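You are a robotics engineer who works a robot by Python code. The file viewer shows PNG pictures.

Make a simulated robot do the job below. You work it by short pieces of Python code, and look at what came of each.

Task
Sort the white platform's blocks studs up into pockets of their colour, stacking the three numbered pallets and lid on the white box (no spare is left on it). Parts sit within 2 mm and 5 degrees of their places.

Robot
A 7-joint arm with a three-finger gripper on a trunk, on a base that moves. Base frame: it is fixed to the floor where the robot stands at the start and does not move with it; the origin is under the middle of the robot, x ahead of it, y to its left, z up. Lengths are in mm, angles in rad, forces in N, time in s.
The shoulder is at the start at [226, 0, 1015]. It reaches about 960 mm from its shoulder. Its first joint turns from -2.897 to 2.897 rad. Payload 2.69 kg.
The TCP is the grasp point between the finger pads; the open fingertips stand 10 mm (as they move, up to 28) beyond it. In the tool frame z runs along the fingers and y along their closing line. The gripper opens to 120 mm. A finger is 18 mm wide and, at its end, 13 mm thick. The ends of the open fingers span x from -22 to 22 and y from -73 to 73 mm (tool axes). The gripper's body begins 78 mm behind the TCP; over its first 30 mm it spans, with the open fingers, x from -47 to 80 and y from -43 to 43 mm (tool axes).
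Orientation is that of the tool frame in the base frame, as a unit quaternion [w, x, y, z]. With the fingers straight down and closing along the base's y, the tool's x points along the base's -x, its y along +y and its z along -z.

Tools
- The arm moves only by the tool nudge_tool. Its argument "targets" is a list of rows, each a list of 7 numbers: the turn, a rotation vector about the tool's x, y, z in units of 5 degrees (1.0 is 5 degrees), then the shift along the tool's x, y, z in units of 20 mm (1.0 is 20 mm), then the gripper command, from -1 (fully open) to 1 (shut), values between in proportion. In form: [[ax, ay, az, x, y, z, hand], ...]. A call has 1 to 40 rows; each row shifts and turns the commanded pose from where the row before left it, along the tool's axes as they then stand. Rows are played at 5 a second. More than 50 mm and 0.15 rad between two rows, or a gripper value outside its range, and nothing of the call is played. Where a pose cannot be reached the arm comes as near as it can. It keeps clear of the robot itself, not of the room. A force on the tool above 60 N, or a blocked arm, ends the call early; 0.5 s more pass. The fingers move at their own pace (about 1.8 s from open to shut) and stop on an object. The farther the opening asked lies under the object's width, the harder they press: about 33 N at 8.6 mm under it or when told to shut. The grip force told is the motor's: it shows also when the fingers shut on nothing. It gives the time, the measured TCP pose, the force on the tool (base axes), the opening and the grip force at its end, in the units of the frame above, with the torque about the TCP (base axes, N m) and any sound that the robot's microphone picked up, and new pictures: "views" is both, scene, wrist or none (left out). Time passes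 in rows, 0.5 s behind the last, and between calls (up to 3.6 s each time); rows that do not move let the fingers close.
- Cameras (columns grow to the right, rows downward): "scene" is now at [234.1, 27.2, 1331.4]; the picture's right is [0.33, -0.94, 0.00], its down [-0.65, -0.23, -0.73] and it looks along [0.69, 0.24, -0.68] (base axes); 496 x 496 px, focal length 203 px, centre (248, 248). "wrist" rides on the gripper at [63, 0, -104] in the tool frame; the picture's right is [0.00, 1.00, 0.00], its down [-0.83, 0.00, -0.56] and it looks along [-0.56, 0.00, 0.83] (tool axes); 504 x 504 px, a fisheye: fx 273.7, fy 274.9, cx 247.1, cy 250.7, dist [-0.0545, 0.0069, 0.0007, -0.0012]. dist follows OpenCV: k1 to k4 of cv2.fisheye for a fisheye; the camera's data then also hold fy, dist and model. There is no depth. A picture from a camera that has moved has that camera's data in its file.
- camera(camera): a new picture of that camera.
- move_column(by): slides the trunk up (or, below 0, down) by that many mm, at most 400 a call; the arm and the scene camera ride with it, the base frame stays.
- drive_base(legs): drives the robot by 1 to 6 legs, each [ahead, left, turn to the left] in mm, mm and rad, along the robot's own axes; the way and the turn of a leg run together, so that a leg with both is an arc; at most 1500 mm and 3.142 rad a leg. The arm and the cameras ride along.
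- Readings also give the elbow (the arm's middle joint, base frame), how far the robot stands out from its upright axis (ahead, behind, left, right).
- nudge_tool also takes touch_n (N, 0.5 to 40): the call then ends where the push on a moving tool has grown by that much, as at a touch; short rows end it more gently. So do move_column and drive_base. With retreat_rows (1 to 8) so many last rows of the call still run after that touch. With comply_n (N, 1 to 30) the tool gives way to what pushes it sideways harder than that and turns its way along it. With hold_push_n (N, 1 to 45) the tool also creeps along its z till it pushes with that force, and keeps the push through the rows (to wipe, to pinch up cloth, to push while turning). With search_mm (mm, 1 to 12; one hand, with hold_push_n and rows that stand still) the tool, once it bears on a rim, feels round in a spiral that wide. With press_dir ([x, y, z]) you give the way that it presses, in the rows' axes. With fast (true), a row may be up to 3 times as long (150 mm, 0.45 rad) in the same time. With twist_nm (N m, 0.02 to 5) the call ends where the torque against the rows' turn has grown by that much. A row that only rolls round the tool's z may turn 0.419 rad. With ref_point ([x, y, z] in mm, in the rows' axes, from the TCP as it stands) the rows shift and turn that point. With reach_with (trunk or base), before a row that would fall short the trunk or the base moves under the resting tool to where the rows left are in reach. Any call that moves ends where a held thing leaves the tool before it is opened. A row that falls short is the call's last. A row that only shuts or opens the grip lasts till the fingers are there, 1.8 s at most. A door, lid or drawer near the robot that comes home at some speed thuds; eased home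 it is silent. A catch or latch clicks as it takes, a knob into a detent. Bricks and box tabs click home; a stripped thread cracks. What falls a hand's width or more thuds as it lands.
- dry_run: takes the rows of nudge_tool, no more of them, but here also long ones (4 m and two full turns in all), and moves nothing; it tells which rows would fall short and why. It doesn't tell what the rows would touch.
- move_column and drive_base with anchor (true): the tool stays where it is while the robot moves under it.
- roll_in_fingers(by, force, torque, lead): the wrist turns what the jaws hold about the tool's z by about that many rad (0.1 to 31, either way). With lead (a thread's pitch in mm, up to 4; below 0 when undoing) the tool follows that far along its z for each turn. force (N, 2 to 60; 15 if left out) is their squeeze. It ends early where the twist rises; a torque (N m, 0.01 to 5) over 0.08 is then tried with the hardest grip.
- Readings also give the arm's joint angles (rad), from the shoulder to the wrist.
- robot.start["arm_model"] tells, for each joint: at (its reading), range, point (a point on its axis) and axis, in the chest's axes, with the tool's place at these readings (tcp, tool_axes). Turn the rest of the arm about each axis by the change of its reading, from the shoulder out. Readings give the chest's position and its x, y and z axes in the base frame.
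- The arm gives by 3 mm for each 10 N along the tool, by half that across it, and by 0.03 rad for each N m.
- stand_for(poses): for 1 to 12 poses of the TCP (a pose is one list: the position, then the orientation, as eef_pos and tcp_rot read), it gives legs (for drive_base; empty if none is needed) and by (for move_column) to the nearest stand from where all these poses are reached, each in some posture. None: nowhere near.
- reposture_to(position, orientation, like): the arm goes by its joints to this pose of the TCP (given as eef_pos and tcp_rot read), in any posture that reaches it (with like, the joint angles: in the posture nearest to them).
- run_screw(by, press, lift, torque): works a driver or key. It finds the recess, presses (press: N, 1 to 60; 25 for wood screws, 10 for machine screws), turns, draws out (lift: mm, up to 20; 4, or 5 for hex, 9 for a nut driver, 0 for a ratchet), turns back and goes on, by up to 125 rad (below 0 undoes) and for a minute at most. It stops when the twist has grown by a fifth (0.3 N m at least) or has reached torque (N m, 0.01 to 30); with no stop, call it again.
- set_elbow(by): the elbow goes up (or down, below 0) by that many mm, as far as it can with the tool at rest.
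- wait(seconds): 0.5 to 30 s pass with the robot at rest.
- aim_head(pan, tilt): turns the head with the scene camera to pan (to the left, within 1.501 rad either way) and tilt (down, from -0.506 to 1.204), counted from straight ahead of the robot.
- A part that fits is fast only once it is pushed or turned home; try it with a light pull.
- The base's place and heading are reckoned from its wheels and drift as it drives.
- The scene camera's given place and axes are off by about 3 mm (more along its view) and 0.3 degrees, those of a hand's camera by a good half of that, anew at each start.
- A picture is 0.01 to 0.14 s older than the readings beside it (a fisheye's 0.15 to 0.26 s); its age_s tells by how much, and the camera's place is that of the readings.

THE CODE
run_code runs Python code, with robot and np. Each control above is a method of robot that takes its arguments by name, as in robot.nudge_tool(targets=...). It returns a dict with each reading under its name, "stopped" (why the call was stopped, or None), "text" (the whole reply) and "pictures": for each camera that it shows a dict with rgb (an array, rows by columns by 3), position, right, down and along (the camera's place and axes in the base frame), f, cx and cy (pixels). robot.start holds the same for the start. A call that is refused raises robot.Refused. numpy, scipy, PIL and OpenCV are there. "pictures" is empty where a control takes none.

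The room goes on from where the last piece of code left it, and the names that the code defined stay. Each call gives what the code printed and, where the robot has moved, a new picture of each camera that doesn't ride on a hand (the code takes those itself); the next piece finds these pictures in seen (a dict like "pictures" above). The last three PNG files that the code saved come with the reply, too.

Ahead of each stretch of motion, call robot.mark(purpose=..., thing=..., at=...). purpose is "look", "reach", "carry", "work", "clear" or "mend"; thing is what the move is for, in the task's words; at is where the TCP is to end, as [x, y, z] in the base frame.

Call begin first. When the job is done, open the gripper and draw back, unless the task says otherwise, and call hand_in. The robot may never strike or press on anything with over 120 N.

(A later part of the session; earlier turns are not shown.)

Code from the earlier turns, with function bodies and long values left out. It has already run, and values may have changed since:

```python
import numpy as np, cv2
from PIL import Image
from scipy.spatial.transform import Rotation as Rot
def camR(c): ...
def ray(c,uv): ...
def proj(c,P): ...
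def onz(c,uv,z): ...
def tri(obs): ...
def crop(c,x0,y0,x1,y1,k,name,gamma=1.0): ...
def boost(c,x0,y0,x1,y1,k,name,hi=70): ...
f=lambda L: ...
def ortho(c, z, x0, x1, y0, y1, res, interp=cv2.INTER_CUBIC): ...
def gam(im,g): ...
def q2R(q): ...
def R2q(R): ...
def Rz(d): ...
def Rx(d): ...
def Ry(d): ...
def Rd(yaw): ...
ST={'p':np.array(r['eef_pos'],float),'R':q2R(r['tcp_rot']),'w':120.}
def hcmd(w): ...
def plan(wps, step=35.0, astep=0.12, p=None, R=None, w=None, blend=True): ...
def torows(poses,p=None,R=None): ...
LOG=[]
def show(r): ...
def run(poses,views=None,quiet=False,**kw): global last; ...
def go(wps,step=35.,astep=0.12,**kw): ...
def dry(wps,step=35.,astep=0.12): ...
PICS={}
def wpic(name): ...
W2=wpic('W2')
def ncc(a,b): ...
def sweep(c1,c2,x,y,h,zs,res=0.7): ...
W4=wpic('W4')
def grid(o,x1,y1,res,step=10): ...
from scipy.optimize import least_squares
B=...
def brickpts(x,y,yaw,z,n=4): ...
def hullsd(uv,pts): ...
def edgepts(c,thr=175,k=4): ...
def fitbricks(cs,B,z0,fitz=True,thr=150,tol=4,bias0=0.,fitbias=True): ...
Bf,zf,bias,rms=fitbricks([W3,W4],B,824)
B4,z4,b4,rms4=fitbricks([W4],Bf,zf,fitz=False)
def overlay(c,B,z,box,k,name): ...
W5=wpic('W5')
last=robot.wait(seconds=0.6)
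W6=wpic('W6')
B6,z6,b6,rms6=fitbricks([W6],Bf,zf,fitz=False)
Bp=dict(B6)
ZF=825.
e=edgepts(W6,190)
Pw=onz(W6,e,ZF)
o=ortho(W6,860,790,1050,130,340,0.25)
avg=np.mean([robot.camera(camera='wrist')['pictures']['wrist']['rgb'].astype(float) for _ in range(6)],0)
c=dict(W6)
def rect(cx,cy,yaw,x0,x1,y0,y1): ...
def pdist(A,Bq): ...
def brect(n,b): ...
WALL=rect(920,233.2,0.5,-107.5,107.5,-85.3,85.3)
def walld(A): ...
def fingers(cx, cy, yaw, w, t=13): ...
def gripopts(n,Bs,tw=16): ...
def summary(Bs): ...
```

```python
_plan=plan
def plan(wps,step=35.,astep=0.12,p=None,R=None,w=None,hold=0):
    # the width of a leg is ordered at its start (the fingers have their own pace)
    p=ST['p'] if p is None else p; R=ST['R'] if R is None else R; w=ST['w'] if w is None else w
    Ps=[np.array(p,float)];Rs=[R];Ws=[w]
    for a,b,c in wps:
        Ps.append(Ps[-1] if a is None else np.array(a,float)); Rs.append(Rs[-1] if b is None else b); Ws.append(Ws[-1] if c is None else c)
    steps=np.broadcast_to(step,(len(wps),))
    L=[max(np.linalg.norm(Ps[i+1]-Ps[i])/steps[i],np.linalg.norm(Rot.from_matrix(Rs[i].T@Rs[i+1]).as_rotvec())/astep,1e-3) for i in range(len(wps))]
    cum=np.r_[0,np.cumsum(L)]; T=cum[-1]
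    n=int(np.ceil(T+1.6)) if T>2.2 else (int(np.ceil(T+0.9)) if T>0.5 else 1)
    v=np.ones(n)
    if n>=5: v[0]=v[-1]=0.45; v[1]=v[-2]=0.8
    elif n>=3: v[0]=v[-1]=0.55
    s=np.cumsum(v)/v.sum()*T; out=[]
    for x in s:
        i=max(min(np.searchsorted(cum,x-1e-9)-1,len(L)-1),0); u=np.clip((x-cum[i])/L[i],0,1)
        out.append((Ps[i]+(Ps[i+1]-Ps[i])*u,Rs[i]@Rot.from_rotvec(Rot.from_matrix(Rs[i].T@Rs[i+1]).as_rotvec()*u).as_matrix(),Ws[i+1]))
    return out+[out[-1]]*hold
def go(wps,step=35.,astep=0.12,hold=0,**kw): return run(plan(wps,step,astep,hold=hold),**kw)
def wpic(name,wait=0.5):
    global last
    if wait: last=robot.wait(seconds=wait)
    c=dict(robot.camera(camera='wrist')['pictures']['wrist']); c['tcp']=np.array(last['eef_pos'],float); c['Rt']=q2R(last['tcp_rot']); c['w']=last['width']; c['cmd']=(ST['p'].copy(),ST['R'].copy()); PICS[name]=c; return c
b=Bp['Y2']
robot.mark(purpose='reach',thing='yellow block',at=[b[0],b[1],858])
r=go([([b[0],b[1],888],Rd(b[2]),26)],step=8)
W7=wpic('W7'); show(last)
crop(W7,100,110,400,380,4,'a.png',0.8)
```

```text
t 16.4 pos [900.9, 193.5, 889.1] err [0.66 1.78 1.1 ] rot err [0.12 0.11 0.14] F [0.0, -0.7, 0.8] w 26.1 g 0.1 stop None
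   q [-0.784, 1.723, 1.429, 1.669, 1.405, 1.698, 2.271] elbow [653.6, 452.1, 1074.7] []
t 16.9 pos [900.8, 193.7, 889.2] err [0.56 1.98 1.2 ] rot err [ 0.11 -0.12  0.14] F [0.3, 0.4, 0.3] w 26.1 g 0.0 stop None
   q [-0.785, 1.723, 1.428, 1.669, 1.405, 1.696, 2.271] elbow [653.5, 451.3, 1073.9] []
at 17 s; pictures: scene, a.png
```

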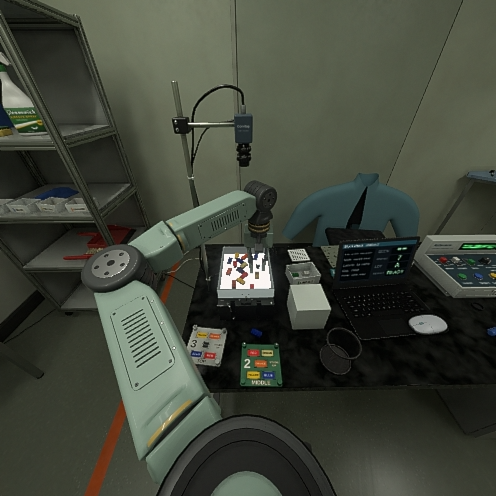

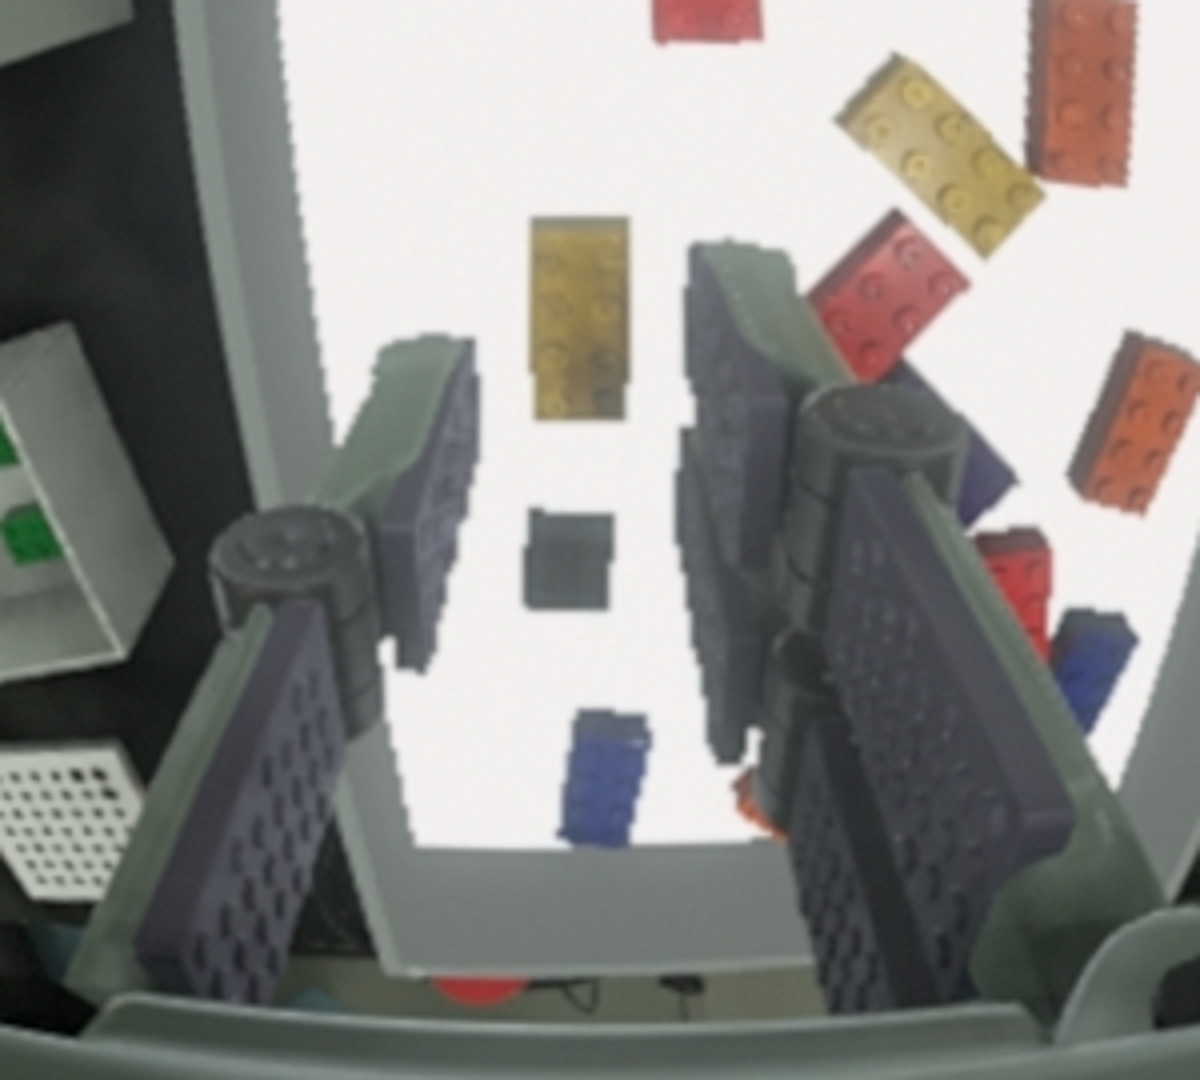

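```python
def toolcam(c):
    # camera data in the tool frame
    t=dict(c); Rt=c['Rt']
    t['position']=Rt.T@(c['position']-c['tcp'])
    for k in('right','down','along'): t[k]=Rt.T@c[k]
    return t
for n in ('W2','W6','W7'):
    t=toolcam(PICS[n]); print(n,t['position'],t['right']*100,t['along']*100)
T7=toolcam(W7)
def planeimg(t,x,y0,y1,z0,z1,res):
    Z,Y=np.meshgrid(np.arange(z0,z1,res),np.arange(y0,y1,res),indexing='ij')
    uv=proj(t,np.stack([np.full_like(Y,x,dtype=float),Y,Z],-1)).astype(np.float32)
    o=cv2.remap(t['rgb'],uv[...,0],uv[...,1],cv2.INTER_CUBIC); o=gam(o,0.7).copy()
    for z in np.arange(np.ceil(z0/5)*5,z1,5):
        rr=int((z-z0)/res); cv2.line(o,(0,rr),(o.shape[1],rr),(0,255,255),1); cv2.putText(o,str(int(z)),(2,rr-2),0,0.45,(255,0,0),1)
    for y in np.arange(np.ceil(y0/5)*5,y1,5):
        cc=int((y-y0)/res); cv2.line(o,(cc,0),(cc,o.shape[0]),(0,255,255),1); cv2.putText(o,str(int(y)),(cc+2,12),0,0.45,(255,0,0),1)
    return o
Image.fromarray(np.hstack([planeimg(T7,9,-45,-5,-50,35,0.08),planeimg(T7,22,5,45,-50,35,0.08)])).save('a.png')
sub={n:Bp[n] for n in('Y2','K','R1','O1','Y1','O2')}
o=fitbricks([W7],sub,825.,fitz=False); print(o[1:],{n:o[0][n]-Bp[n] for n in sub})
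```

```text
W2 [  62.6    -0.96 -105.8 ] [  0.39 100.    -0.04] [-55.55   0.25  83.15]
W6 [  62.99    0.55 -105.43] [  0.61 100.     0.01] [-55.43   0.33  83.23]
W7 [  63.03    0.11 -105.62] [  0.48 100.     0.11] [-55.37   0.17  83.27]
(np.float64(825.0000034837306), np.float64(-0.2530492654604991), np.float64(0.3225760649062839)) {'Y2': array([0.25, 0.7 , 0.31]), 'K': array([0.46, 0.7 , 0.59]), 'R1': array([ 0.08,  0.88, -0.01]), 'O1': array([0.21, 1.12, 0.04]), 'Y1': array([0.1 , 0.95, 0.04]), 'O2': array([ 0.48,  0.98, -0.22])}
at 17 s; pictures: a.png
```

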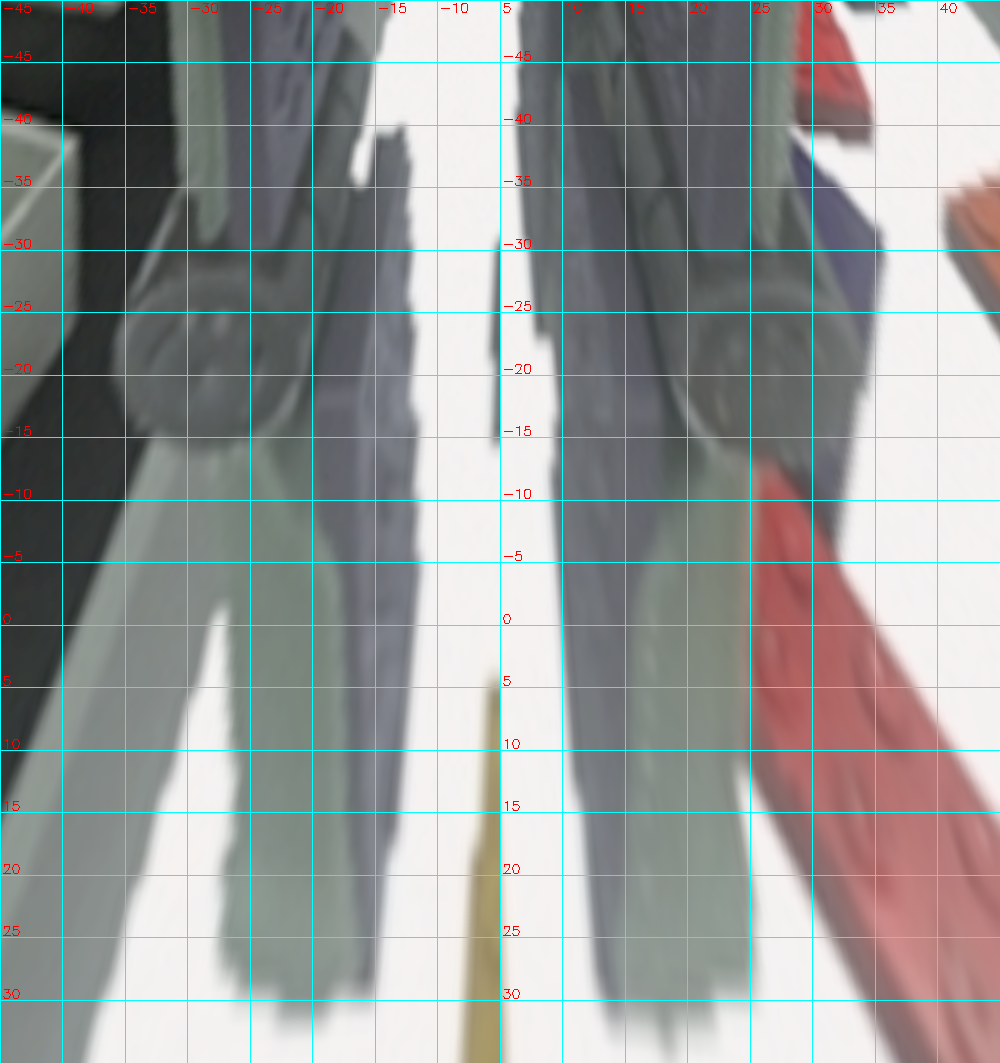

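```python
p=ST['p'].copy()
r=go([([p[0],p[1],860],None,None)],step=10)
poses=[(np.array([p[0],p[1],860-0.8*(i+1)]),ST['R'],26) for i in range(14)]
r=run(poses,touch_n=2.0)
print(r['text'])
W8=wpic('W8'); show(last); print(last['mean force'])
crop(W8,100,110,400,380,4,'a.png',0.8)
```

```text
t 18.4 pos [899.3, 192.1, 860.4] err [-0.94  0.38  0.4 ] rot err [0.   0.11 0.14] F [0.8, 1.0, 0.3] w 26.1 g 0.1 stop None
   q [-0.791, 1.686, 1.468, 1.695, 1.442, 1.66, 2.262] elbow [653.9, 458.0, 1058.9] []
STOPPED stopped in row 9: the force on the tool changed by as much as was asked; the commanded pose now lies on the row's line, as far along as the tool got
t 20.7 pos [900.5, 193.6, 856.2] err [0. 0. 0.] rot err [0. 0. 0.] F [-0.3, -0.1, 0.6] w 26.1 g 0.0 stop stopped in row 9: the force on the tool changed by as much as was asked; the commanded pose now lies on the row's line, as far along as the tool got
   q [-0.791, 1.681, 1.475, 1.693, 1.449, 1.655, 2.262] elbow [654.3, 457.8, 1057.8] []
time: 20.7
eef_pos: [900.5, 193.6, 856.2]
tcp_rot: [0.0, 0.019, 1.0, 0.0]
contact_force: [-0.3, -0.1, 0.6]
torque: [0.03, 0.02, -0.01]
width: 26.1
gripper_force: 0.0
joint angles: [-0.791, 1.681, 1.475, 1.693, 1.449, 1.655, 2.262]
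elbow: [654.3, 457.8, 1057.8]
joints allow a turn about the tool's z of: [0.698, -5.411]
trunk travel left (down, up): [-591.0, 22.0]
robot x, y, heading: [149.5, 226.2, -0.004]
stands out: [800.0, 306.0, 306.0, 306.0]
chest position: [277.6, 228.6, 1014.0]
chest axes: [[1.0, -0.0032, 0.0001], [0.0032, 1.0, 0.0], [-0.0001, 0.0, 1.0]]
head pan, tilt: [0.002, 0.649]
stopped in row 9: the force on the tool changed by as much as was asked; the commanded pose now lies on the row's line, as far along as the tool got
t 21.2 pos [900.6, 193.6, 856.2] err [0.1 0.  0. ] rot err [0. 0. 0.] F [-0.1, 0.2, 0.2] w 26.1 g 0.0 stop None
   q [-0.791, 1.681, 1.473, 1.693, 1.449, 1.655, 2.262] elbow [654.3, 457.8, 1057.8] []
[0.04, -0.14, 0.68]
at 21 s; pictures: scene, a.png
```

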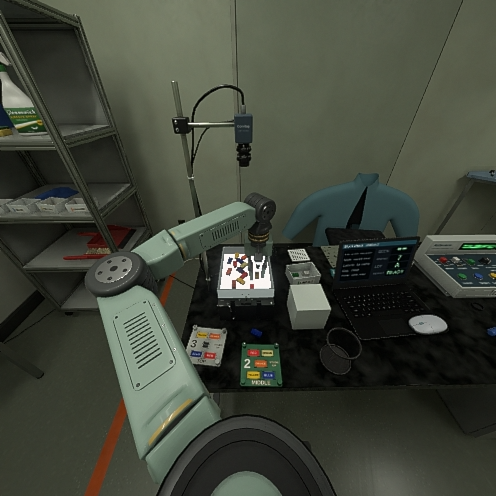

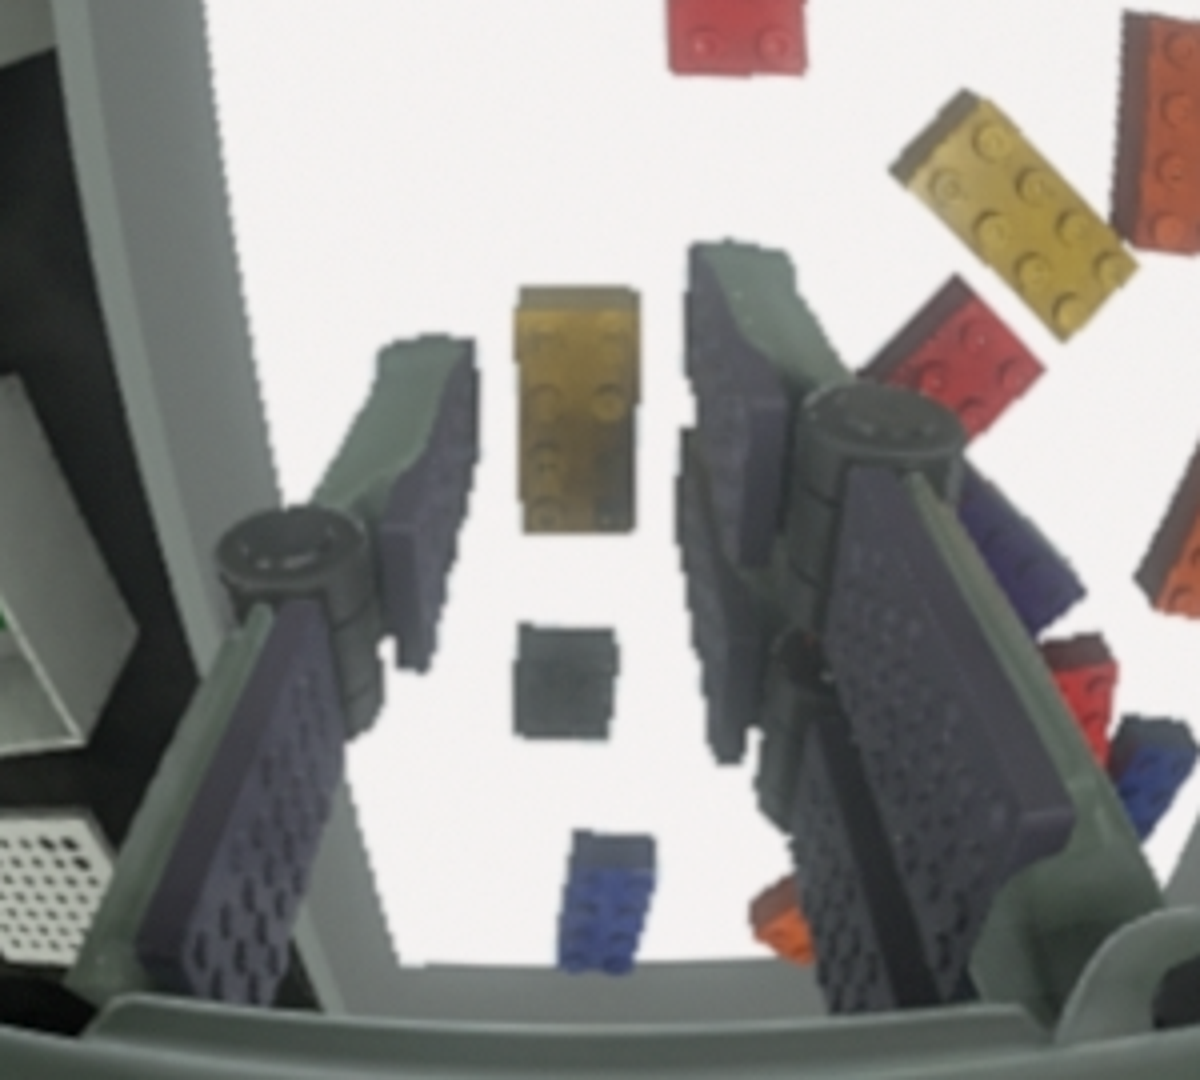

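```python
def run(poses,views=None,quiet=False,**kw):
    global last
    rows=torows(poses); p0=ST['p'].copy()
    if views: kw['views']=views
    r=robot.nudge_tool(targets=rows,**kw); last=r
    ST['p'],ST['R'],ST['w']=poses[-1][0].copy(),poses[-1][1],poses[-1][2]
    if r['stopped']:
        print('STOPPED',r['stopped'])
        m=np.array(r['eef_pos'],float); pts=[p0]+[q[0] for q in poses]; best=None
        for i in range(len(poses)):
            d=pts[i+1]-pts[i]; u=np.clip((m-pts[i])@d/max(d@d,1e-9),0,1); q=pts[i]+u*d; e=np.linalg.norm(q-m)
            if best is None or e<best[0]: best=(e,q,poses[i][1],poses[i][2])
        ST['p'],ST['R'],ST['w']=best[1:]
    LOG.append({k:v for k,v in r.items() if k!='pictures'})
    if not quiet: show(r)
    return r
ST['p']=np.array([p[0],p[1],856.2]); ST['R']=Rd(Bp['Y2'][2])
sub={n:Bp[n] for n in('Y2','K','Y1','O1','R1')}
o=fitbricks([W8],sub,827.,fitz=True); print(o[1:],{n:o[0][n]-Bp[n] for n in sub})
r=go([([p[0],p[1],860.3],None,None)],step=10)
r=run([(ST['p'].copy(),ST['R'],11)])
W9=wpic('W9',0.5); show(last)
crop(W9,100,110,400,380,4,'a.png',0.8)
robot.mark(purpose='carry',thing='yellow block',at=[725,365,780])
r=go([([p[0],p[1],875],None,None),([p[0]-25,p[1]+10,905],None,None)],step=[10,20])
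W10=wpic('W10',0.5); show(last)
crop(W10,190,150,310,280,8,'b.png',0.8)
```

```text
(np.float64(827.5058271158252), np.float64(-0.49140644429952113), np.float64(0.3046146622323218)) {'Y2': array([-0.47,  1.83,  0.02]), 'K': array([-1.17,  1.87,  0.97]), 'Y1': array([ 0.17,  1.01, -0.27]), 'O1': array([ 0.45,  0.87, -0.07]), 'R1': array([ 0.64,  1.74, -0.16])}
t 21.7 pos [900.0, 192.8, 859.3] err [-0.24  1.08 -1.  ] rot err [0.   0.   0.14] F [-0.9, 0.2, 0.2] w 26.1 g 0.1 stop None
   q [-0.791, 1.686, 1.47, 1.691, 1.443, 1.658, 2.264] elbow [655.5, 456.0, 1059.2] []
t 22.8 pos [900.0, 192.8, 859.4] err [-0.24  1.08 -0.9 ] rot err [0.   0.   0.14] F [-0.2, -0.9, -0.2] w 16.0 g 16.0 stop None
   q [-0.791, 1.686, 1.47, 1.691, 1.443, 1.658, 2.264] elbow [655.5, 456.0, 1059.2] []
t 23.3 pos [900.0, 192.8, 859.4] err [-0.24  1.08 -0.9 ] rot err [0.   0.   0.14] F [-0.4, 0.3, -0.4] w 16.0 g 15.7 stop None
   q [-0.791, 1.686, 1.47, 1.691, 1.443, 1.658, 2.264] elbow [655.5, 456.0, 1059.2] []
t 25.0 pos [876.0, 203.9, 905.1] err [0.76 2.18 0.1 ] rot err [0.   0.   0.14] F [0.0, -0.2, -0.1] w 16.0 g 16.0 stop None
   q [-0.85, 1.742, 1.391, 1.756, 1.368, 1.714, 2.239] elbow [641.4, 470.1, 1080.5] []
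t 25.5 pos [876.0, 203.9, 905.0] err [0.76 2.18 0.  ] rot err [0.   0.   0.14] F [0.3, -0.1, 0.3] w 16.0 g 15.7 stop None
   q [-0.848, 1.742, 1.391, 1.756, 1.368, 1.714, 2.239] elbow [641.4, 470.1, 1080.5] []
at 25 s; pictures: scene, a.png, b.png
```

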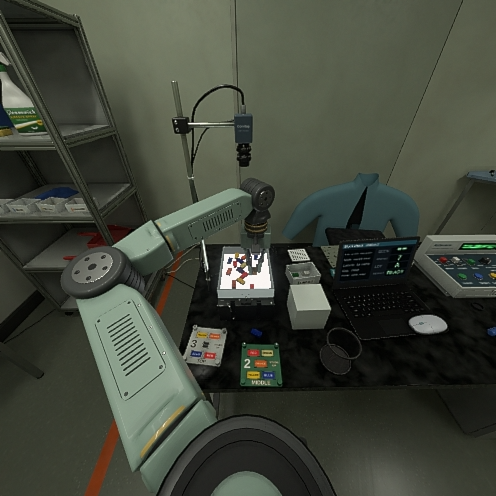

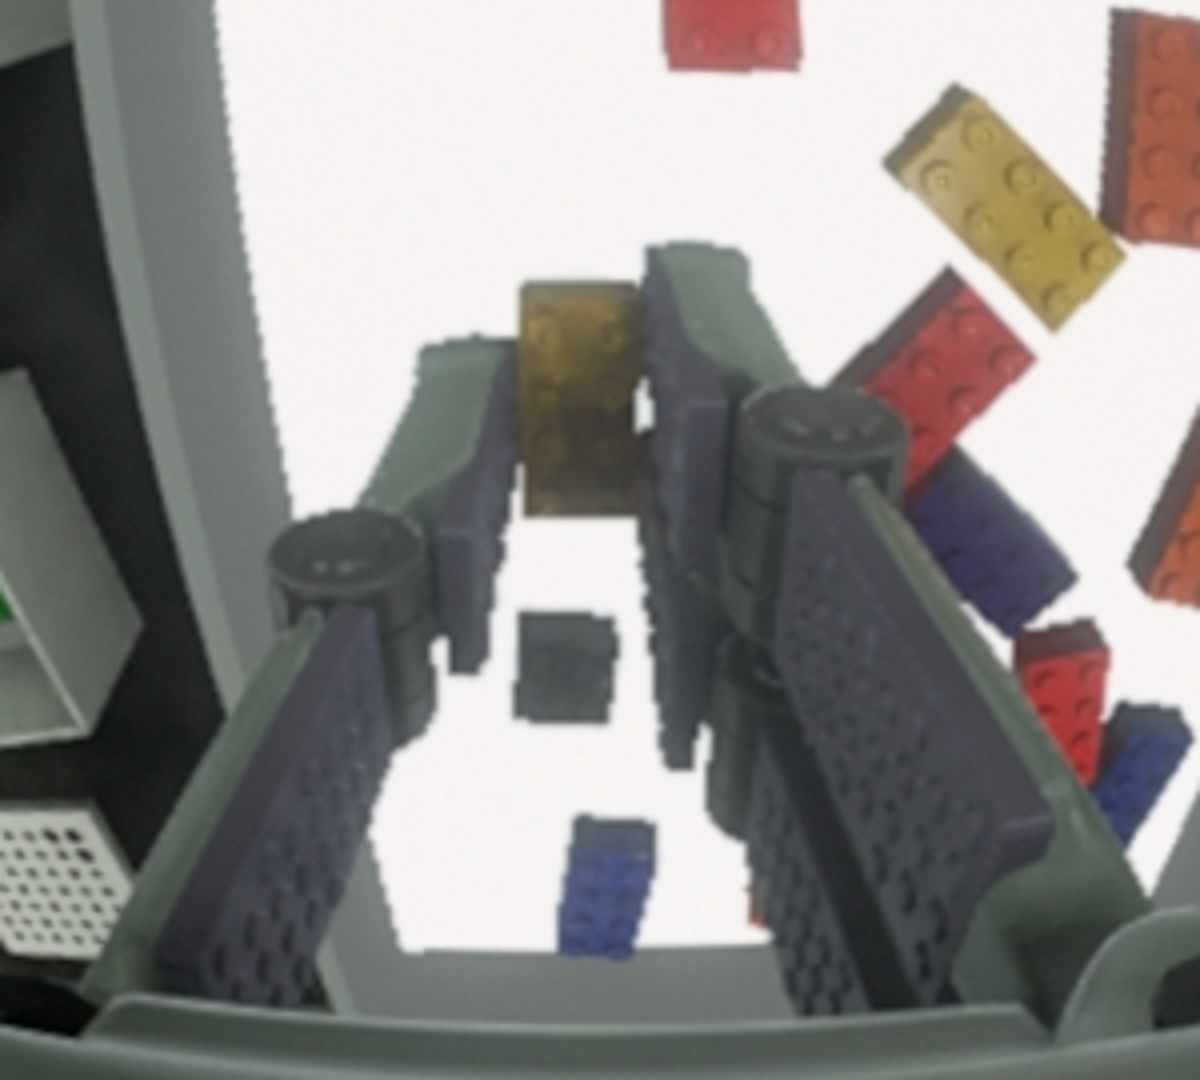

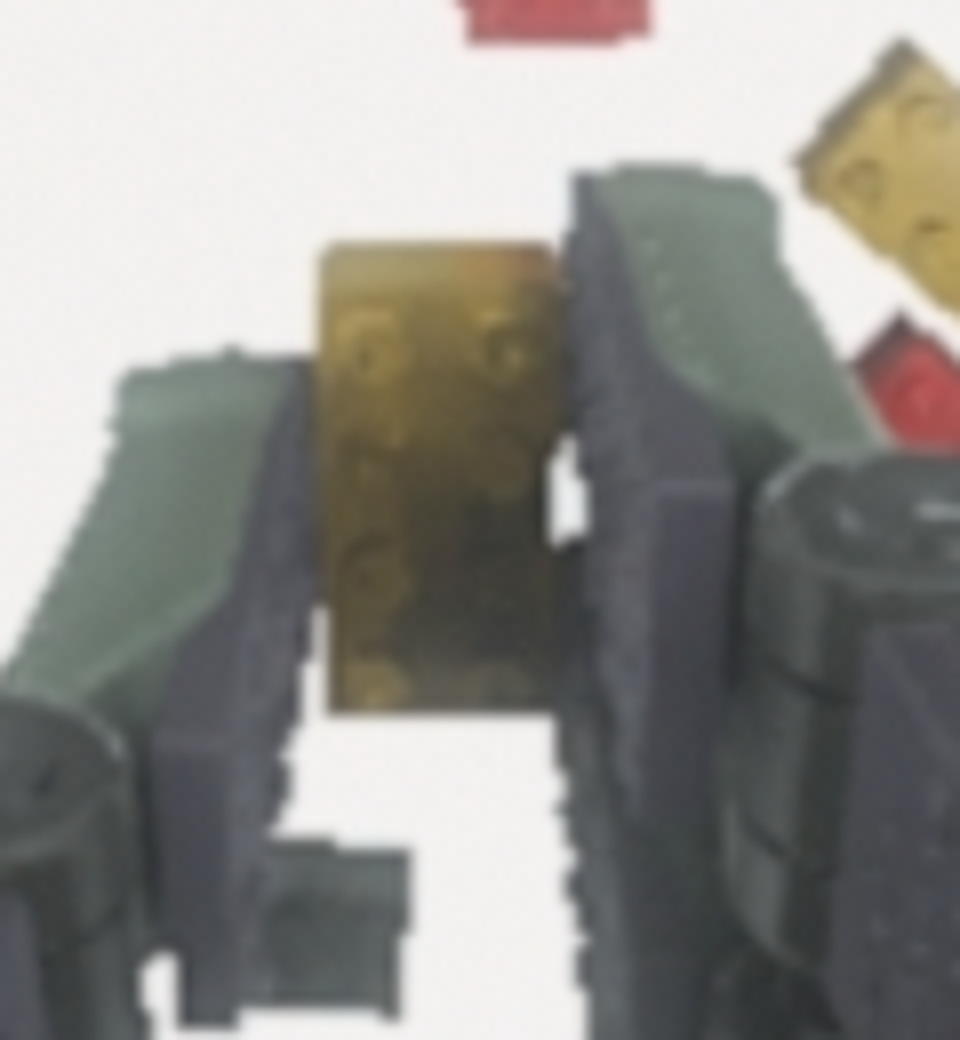

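```python
CAM={'position':np.array([62.9,1.0,-105.6]),'f':273.7,'fy':274.9,'cx':247.1,'cy':250.7,'dist':W2['dist'],'model':'fisheye'}
Ms=[camR(toolcam(PICS[n])) for n in ('W2','W6','W7','W8','W9','W10')]
Mc=Rot.from_matrix(Ms).mean().as_matrix(); CAM['right'],CAM['down'],CAM['along']=Mc.T
print(np.array([toolcam(PICS[n])['position'] for n in ('W2','W6','W7','W8','W9','W10')]),Mc.T*100)
def wcam(c,p=None,R=None):
    # fixed hand-eye, on a given tool pose
    p=c['tcp'] if p is None else p; R=c['Rt'] if R is None else R
    t=dict(CAM); t['rgb']=c['rgb']; t['position']=p+R@CAM['position']
    for k in('right','down','along'): t[k]=R@CAM[k]
    return t
r=go([([775,300,903],Rd(45),None),([726.3,365.5,850],Rd(83.7),None),([726.3,365.5,806],None,None)],step=[35,35,20])
W11=wpic('W11'); show(last)
crop(W11,60,60,440,380,3,'a.png',0.9)
Image.fromarray(grid(ortho(wcam(W11),748,625,770,280,420,0.14),770,420,0.14)).save('b.png')
```

```text
[[  62.6    -0.96 -105.8 ]
 [  62.99    0.55 -105.43]
 [  63.03    0.11 -105.62]
 [  62.78    1.02 -104.4 ]
 [  63.72    1.88 -105.8 ]
 [  63.34   -0.21 -104.1 ]] [[  0.46 100.    -0.04]
 [-83.16   0.36 -55.53]
 [-55.53   0.28  83.17]]
t 29.2 pos [725.4, 368.1, 805.1] err [-0.9  2.6 -0.9] rot err [-0.14  0.33  0.14] F [-0.5, 0.1, -0.5] w 16.0 g 15.7 stop None
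   q [-1.51, 1.693, 1.552, 2.241, 1.457, 1.511, 0.948] elbow [436.8, 581.8, 1058.9] []
t 29.7 pos [725.2, 368.2, 805.4] err [-1.1  2.7 -0.6] rot err [-0.14  0.33  0.14] F [0.0, 0.1, 0.7] w 16.0 g 16.3 stop None
   q [-1.511, 1.693, 1.552, 2.243, 1.457, 1.511, 0.948] elbow [436.8, 581.8, 1058.9] []
at 30 s; pictures: scene, a.png, b.png
```

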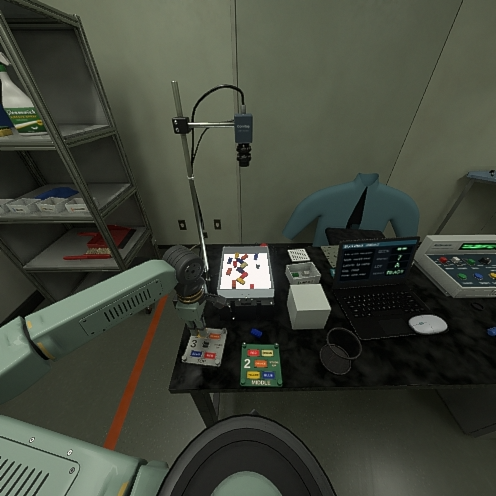

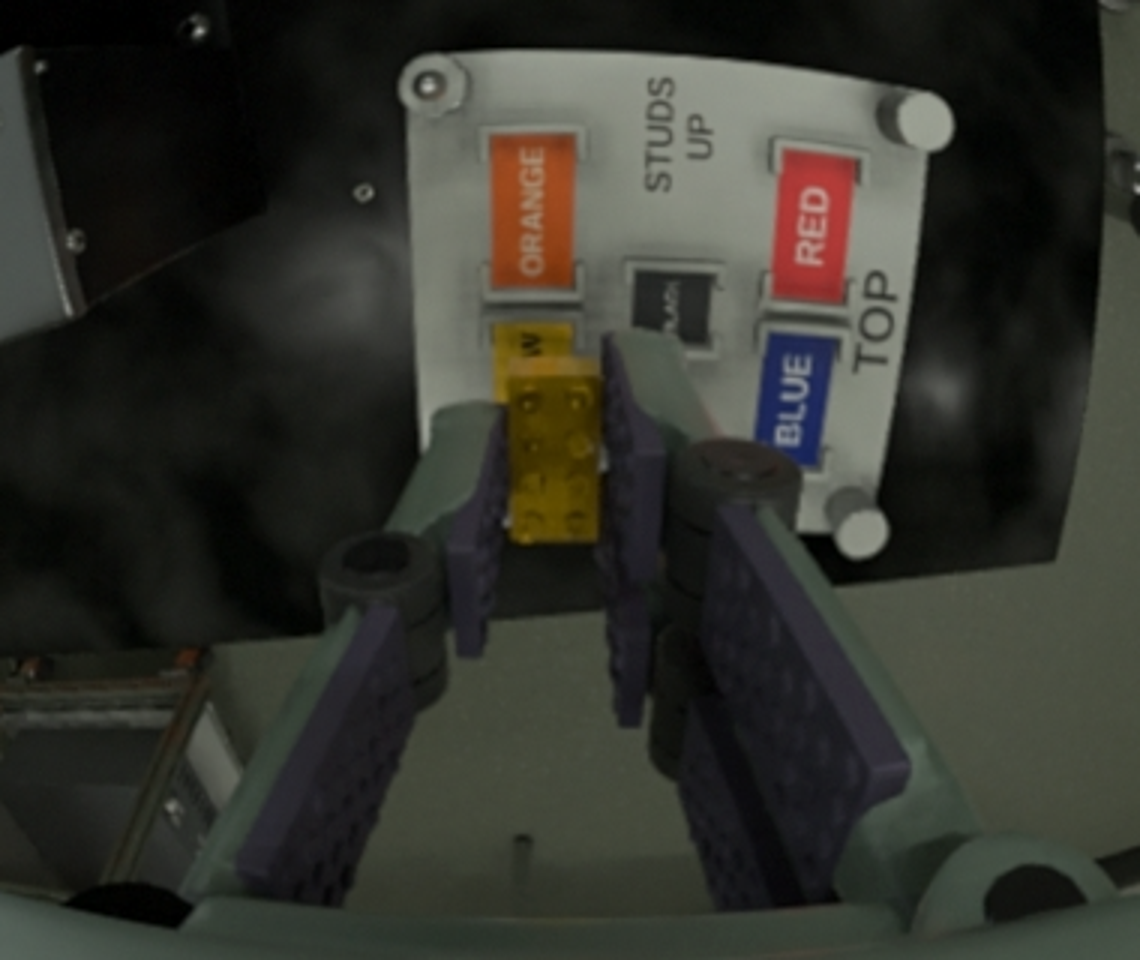

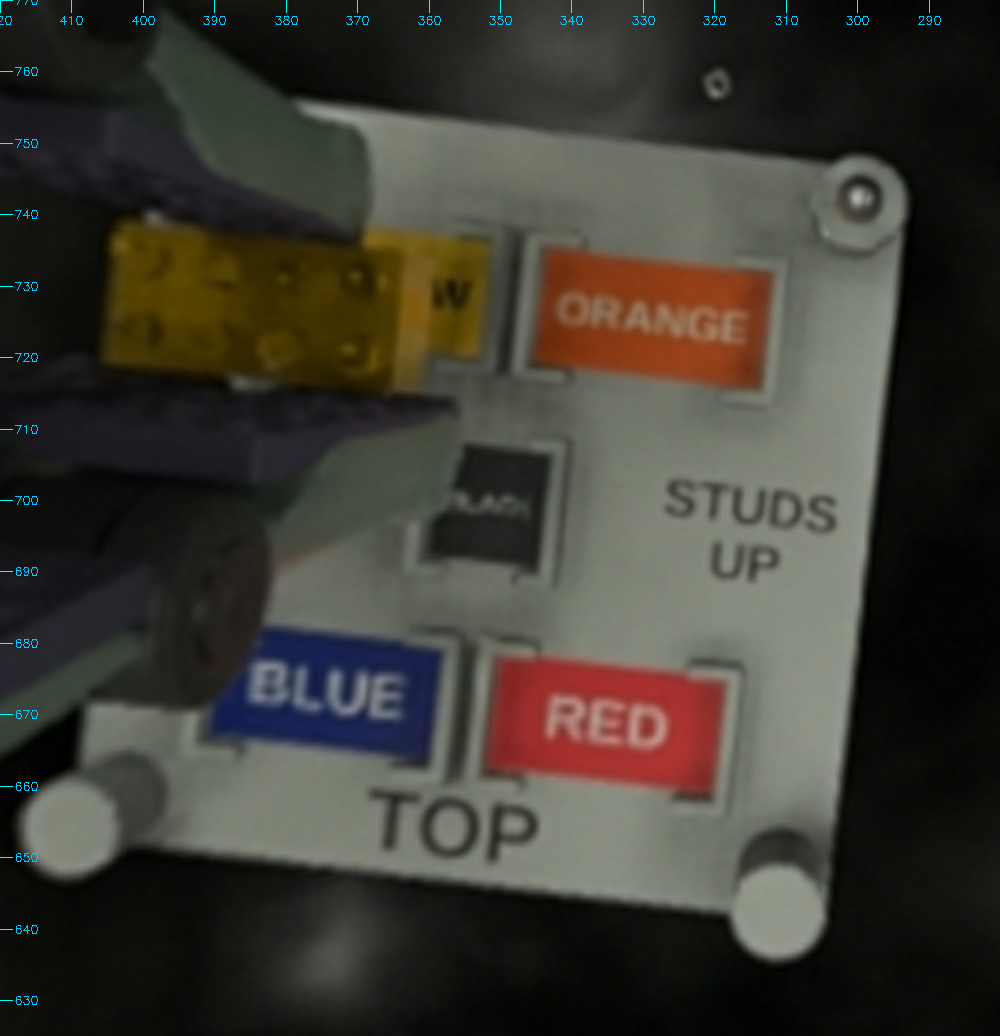

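```python
from scipy.ndimage import map_coordinates
def samp(c,P):
    uv=proj(c,P); im=c['rgb'].astype(np.float32)
    return np.stack([map_coordinates(im[...,k],[uv[...,1],uv[...,0]],order=1) for k in range(3)],-1),uv
def fingermask(c,held=True,w=None):
    # pixels covered by fingers, palm and held block (tool frame model)
    w=c['w'] if w is None else w
    m=np.zeros((504,504),np.uint8); tip=28-max(0,w-32)**2/430
    def box(x0,x1,y0,y1,z0,z1):
        uv=proj(CAM,np.array([[x,y,z] for x in np.linspace(x0,x1,3) for y in(y0,y1) for z in np.linspace(z0,z1,4)]))
        cv2.fillConvexPoly(m,cv2.convexHull(np.round(uv).astype(np.int32)),1)
    box(-10,10,-w/2-15,-w/2+0.5,tip-45,tip+2.5); box(-23,23,w/2-0.5,w/2+15,tip-45,tip+2.5)
    box(-12,12,-w/2-24,-w/2,tip-110,tip-40); box(-25,25,w/2,w/2+24,tip-110,tip-40)
    if held: box(-24 if w<24 else -9,19 if w<24 else 10,-w/2,w/2,20,33.5)
    m[362:]=1
    return m
# pallet frame: +x away from the robot, +y left.  pockets: (x,y,length along y)
GEO={'row':28.,'col':19.5,'L':32.6,'W':16.6}
def pockets(pal,G=None):
    G=G or GEO
    return {'FL':(G['row'],G['col'],G['L']),'FR':(G['row'],-G['col'],G['L']),'NL':(-G['row'],G['col'],G['L']),'NR':(-G['row'],-G['col'],G['L']),'C':(0,0,G['W'] if pal==3 else G['L'])}
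def edgemodel(pal,G,names):
    # points on label edges with outward normals; long edges only in the open middle
    out=[]
    for n in names:
        x,y,L=pockets(pal,G)[n]
        for s in(-1,1):
            for t in (np.linspace(-8,8,9) if L>20 else np.linspace(-3,3,4)): out.append((x+s*G['W']/2,y+t,s,0,n))
            for t in np.linspace(-5.5,5.5,7): out.append((x+t,y+s*L/2,0,s,n))
    return np.array([o[:2] for o in out]),np.array([o[2:4] for o in out],float),[o[4] for o in out]
def palpts(xy,pose): return np.c_[xy,np.zeros(len(xy))]@Rz(pose[2]).T+[pose[0],pose[1],pose[3]]
def findedges(c,pal,pose,names,G,mask=None,rng=2.5):
    xy,nr,nm=edgemodel(pal,G,names); ts=np.arange(-rng,rng+1e-6,0.1); uvs=np.full((len(xy),2),np.nan)
    camp=Rz(pose[2]).T@(c['position']-[pose[0],pose[1],pose[3]])
    for i in range(len(xy)):
        if nr[i,1]!=0 and (camp[:2]-xy[i])@nr[i]>-3: continue   # end hidden by its own wall
        P=palpts(xy[i]+ts[:,None]*nr[i],pose); col,uv=samp(c,P)
        if uv.min()<3 or uv.max()>500: continue
        if mask is not None and mask[np.round(uv[:,1]).astype(int),np.round(uv[:,0]).astype(int)].any(): continue
        a=col[:5].mean(0); b=col[-5:].mean(0)
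        if nr[i,1]!=0 and nm[i]!='C' or (nr[i,1]!=0 and pal!=3):
            ch=lambda q:q/(q.sum(-1,keepdims=True)+30)
            a,b,cc=ch(a),ch(b),ch(col)
            if np.linalg.norm(a-b)<0.06: continue
        else:
            cc=col
            if np.linalg.norm(a-b)<25: continue
        f=(cc-a)@(b-a)/((b-a)@(b-a)); j=np.where((f[:-1]<0.5)&(f[1:]>=0.5))[0]
        if len(j)!=1: continue
        j=j[0]; u=(0.5-f[j])/(f[j+1]-f[j]); uvs[i]=uv[j]+u*(uv[j+1]-uv[j])
    return uvs
def edgeres(c,pal,pose,names,G,uvs):
    xy,nr,nm=edgemodel(pal,G,names); ok=~np.isnan(uvs[:,0])
    Q=(onz(c,uvs[ok],pose[3])-[pose[0],pose[1],pose[3]])@Rz(pose[2])
    return ((Q[:,:2]-xy[ok])*nr[ok]).sum(1)
def fitpal(c,pal,pose,names,mask=None,fitz=False,G=None,verbose=True):
    G=G or GEO; pose=np.array(pose,float)
    for rng in (3.2,2.2,1.8):
        uvs=findedges(c,pal,pose,names,G,mask,rng); z0=pose[3]
        fn=lambda x:np.r_[edgeres(c,pal,x,names,G,uvs),(x[3]-z0)*(1e-3 if fitz else 1e2)]
        so=least_squares(fn,pose,loss='soft_l1',f_scale=0.2); pose=so.x
    xy,nr,nm=edgemodel(pal,G,names); ok=~np.isnan(uvs[:,0])
    if verbose: print('pal',pose,'n',ok.sum(),'ends',(ok&(nr[:,1]!=0)).sum(),'rms',np.sqrt(np.mean(so.fun**2)).round(2))
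    return pose,uvs
ALL=['FL','FR','NL','NR','C']
c11=wcam(W11); m11=fingermask(W11)
P3,uv11=fitpal(c11,3,[699.5,351,-6.3,748],ALL,m11)
c2=wcam(W2); P3b,uv2=fitpal(c2,3,[697,350,-6.3,748],ALL,fingermask(W2,False))
P2b,uv22=fitpal(c2,2,[644.3,193,-1.5,748],ALL)
for z in (742,745,748,751):
    a,_=fitpal(c11,3,np.r_[P3[:3],z],ALL,m11,verbose=False); b,_=fitpal(c2,3,np.r_[P3b[:3],z],ALL,fingermask(W2,False),verbose=False); print(z,a-b)
for c_,pal,P_,uv_ in((c11,3,P3,uv11),(c2,3,P3b,uv2),(c2,2,P2b,uv22)):
    keys=list(GEO)
    so=least_squares(lambda x:edgeres(c_,pal,np.r_[x[:3],P_[3]],ALL,dict(zip(keys,x[3:])),uv_),np.r_[P_[:3],[GEO[k] for k in keys]],loss='soft_l1',f_scale=0.2)
    print(so.x,np.sqrt(np.mean(so.fun**2)))
def palimg(c,pose,h=56,res=0.1,dz=0):
    X,Y=np.meshgrid(np.arange(h,-h,-res),np.arange(h,-h,-res),indexing='ij')
    P=np.stack([X,Y,np.full_like(X,dz)],-1)@Rz(pose[2]).T+[pose[0],pose[1],pose[3]]
    uv=proj(c,P).astype(np.float32); return cv2.remap(c['rgb'],uv[...,0],uv[...,1],cv2.INTER_CUBIC)
def paldraw(c,pal,pose,name,h=56,res=0.1,g=0.7):
    o=gam(palimg(c,pose,h,res),g).copy()
    for n,(x,y,L) in pockets(pal).items():
        cv2.rectangle(o,(int((h-y-L/2)/res),int((h-x-GEO['W']/2)/res)),(int((h-y+L/2)/res),int((h-x+GEO['W']/2)/res)),(0,255,255),1)
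    Image.fromarray(o).save(name)
paldraw(c11,3,P3,'a.png')
```

```text
pal [699.21 350.84  -6.55 748.  ] n 73 ends 14 rms 0.38
pal [696.64 351.85  -6.3  748.  ] n 109 ends 29 rms 0.34
pal [644.12 194.71  -1.48 748.  ] n 125 ends 35 rms 0.24
742 [-0.76 -1.74 -0.24 -0.  ]
745 [ 1.07 -1.49 -0.21  0.  ]
748 [ 2.57 -1.06 -0.27  0.  ]
751 [ 3.64 -0.68 -0.58 -0.  ]
[699.12 349.2   -6.68  28.4   18.19  33.26  16.11] 0.0531741367452312
[696.68 352.57  -6.34  28.25  19.44  30.95  16.13] 0.11323670950634136
Traceback (most recent call last):
  File "code29", line 75, in <module>
    so=least_squares(lambda x:edgeres(c_,pal,np.r_[x[:3],P_[3]],ALL,dict(zip(keys,x[3:])),uv_),np.r_[P_[:3],[GEO[k] for k in keys]],loss='soft_l1',f_scale=0.2)
  File "code29", line 75, in <lambda>
    so=least_squares(lambda x:edgeres(c_,pal,np.r_[x[:3],P_[3]],ALL,dict(zip(keys,x[3:])),uv_),np.r_[P_[:3],[GEO[k] for k in keys]],loss='soft_l1',f_scale=0.2)
                              ~~~~~~~^^^^^^^^^^^^^^^^^^^^^^^^^^^^^^^^^^^^^^^^^^^^^^^^^^^^^^^^^
  File "code29", line 56, in edgeres
    return ((Q[:,:2]-xy[ok])*nr[ok]).sum(1)
                     ~~^^^^
IndexError: boolean index did not match indexed array along axis 0; size of axis is 110 but size of corresponding boolean axis is 160
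at 30 s; pictures: none, as the robot has not moved
```

```python
def edgemodel(pal,G,names):
    out=[]
    for n in names:
        x,y,L=pockets(pal,G)[n]; small=(pal==3 and n=='C')
        for s in(-1,1):
            for t in (np.linspace(-3,3,4) if small else np.linspace(-8,8,9)): out.append((x+s*G['W']/2,y+t,s,0,n))
            for t in np.linspace(-5.5,5.5,7): out.append((x+t,y+s*L/2,0,s,n))
    return np.array([o[:2] for o in out]),np.array([o[2:4] for o in out],float),[o[4] for o in out]
GEO={'row':28.,'col':19.3,'L':31.9,'W':15.9}
P3,uv11=fitpal(c11,3,[699.2,350.5,-6.6,750],ALL,m11,fitz=True)
P3b,uv2=fitpal(c2,3,[697,351,-6.3,750],ALL,fingermask(W2,False),fitz=True)
P2b,uv22=fitpal(c2,2,[644.3,194,-1.5,750],ALL,fitz=True)
for c_,pal,P_,uv_ in((c11,3,P3,uv11),(c2,3,P3b,uv2),(c2,2,P2b,uv22)):
    e=edgeres(c_,pal,P_,ALL,GEO,uv_); xy,nr,nm=edgemodel(pal,GEO,ALL); ok=~np.isnan(uv_[:,0]); key=[(n,int(a),int(b)) for n,(a,b),o in zip(nm,nr,ok) if o]
    print({k:round(float(np.mean([x for x,kk in zip(e,key) if kk==k])),2) for k in sorted(set(key))})
avg=np.mean([robot.camera(camera='wrist')['pictures']['wrist']['rgb'].astype(float) for _ in range(8)],0).astype(np.uint8)
ca=dict(c11); ca['rgb']=avg
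paldraw(ca,3,P3,'a.png')
crop(ca,200,90,370,230,7,'b.png',0.7)
```

```text
pal [699.66 350.33  -6.7  750.54] n 77 ends 14 rms 0.06
pal [695.86 350.72  -6.35 751.5 ] n 109 ends 29 rms 0.21
pal [643.98 195.56  -1.62 752.2 ] n 125 ends 35 rms 0.19
{('C', -1, 0): -0.06, ('C', 1, 0): -0.05, ('FL', 1, 0): -0.0, ('FR', -1, 0): -0.06, ('FR', 0, 1): -0.02, ('FR', 1, 0): -0.02, ('NL', -1, 0): -0.03, ('NL', 1, 0): -0.1, ('NR', -1, 0): -0.03, ('NR', 0, 1): 0.03, ('NR', 1, 0): -0.04}
{('C', -1, 0): -0.15, ('C', 0, 1): 0.6, ('C', 1, 0): -0.15, ('FL', -1, 0): -0.15, ('FL', 0, 1): 0.19, ('FL', 1, 0): 0.01, ('FR', -1, 0): -0.07, ('FR', 0, 1): 0.01, ('FR', 1, 0): -0.07, ('NL', -1, 0): -0.14, ('NL', 0, 1): -0.22, ('NL', 1, 0): -0.13, ('NR', -1, 0): -0.01, ('NR', 0, 1): -0.08, ('NR', 1, 0): -0.21}
{('C', -1, 0): 0.19, ('C', 0, -1): 0.04, ('C', 1, 0): 0.16, ('FL', -1, 0): 0.23, ('FL', 0, -1): -0.16, ('FL', 1, 0): 0.11, ('FR', -1, 0): 0.29, ('FR', 0, -1): 0.21, ('FR', 1, 0): 0.14, ('NL', -1, 0): 0.13, ('NL', 0, -1): 0.15, ('NL', 1, 0): 0.16, ('NR', -1, 0): -0.21, ('NR', 0, -1): -0.35, ('NR', 1, 0): -0.05}
Traceback (most recent call last):
  File "code30", line 19, in <module>
    paldraw(ca,3,P3,'a.png')
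    ^^^^^^^
NameError: name 'paldraw' is not defined
at 30 s; pictures: none, as the robot has not moved
```

```python
def palimg(c,pose,h=56,res=0.1,dz=0):
    X,Y=np.meshgrid(np.arange(h,-h,-res),np.arange(h,-h,-res),indexing='ij')
    P=np.stack([X,Y,np.full_like(X,dz)],-1)@Rz(pose[2]).T+[pose[0],pose[1],pose[3]]
    uv=proj(c,P).astype(np.float32); return cv2.remap(c['rgb'],uv[...,0],uv[...,1],cv2.INTER_CUBIC)
def paldraw(c,pal,pose,name,h=56,res=0.1,g=0.7,dz=0):
    o=gam(palimg(c,pose,h,res,dz),g).copy()
    for n,(x,y,L) in pockets(pal).items():
        cv2.rectangle(o,(int((h-y-L/2)/res),int((h-x-GEO['W']/2)/res)),(int((h-y+L/2)/res),int((h-x+GEO['W']/2)/res)),(0,255,255),1)
    Image.fromarray(o).save(name)
paldraw(ca,3,P3,'a.png')
crop(ca,200,90,370,230,7,'b.png',0.7)
```

```text
at 30 s; pictures: a.png, b.png
```

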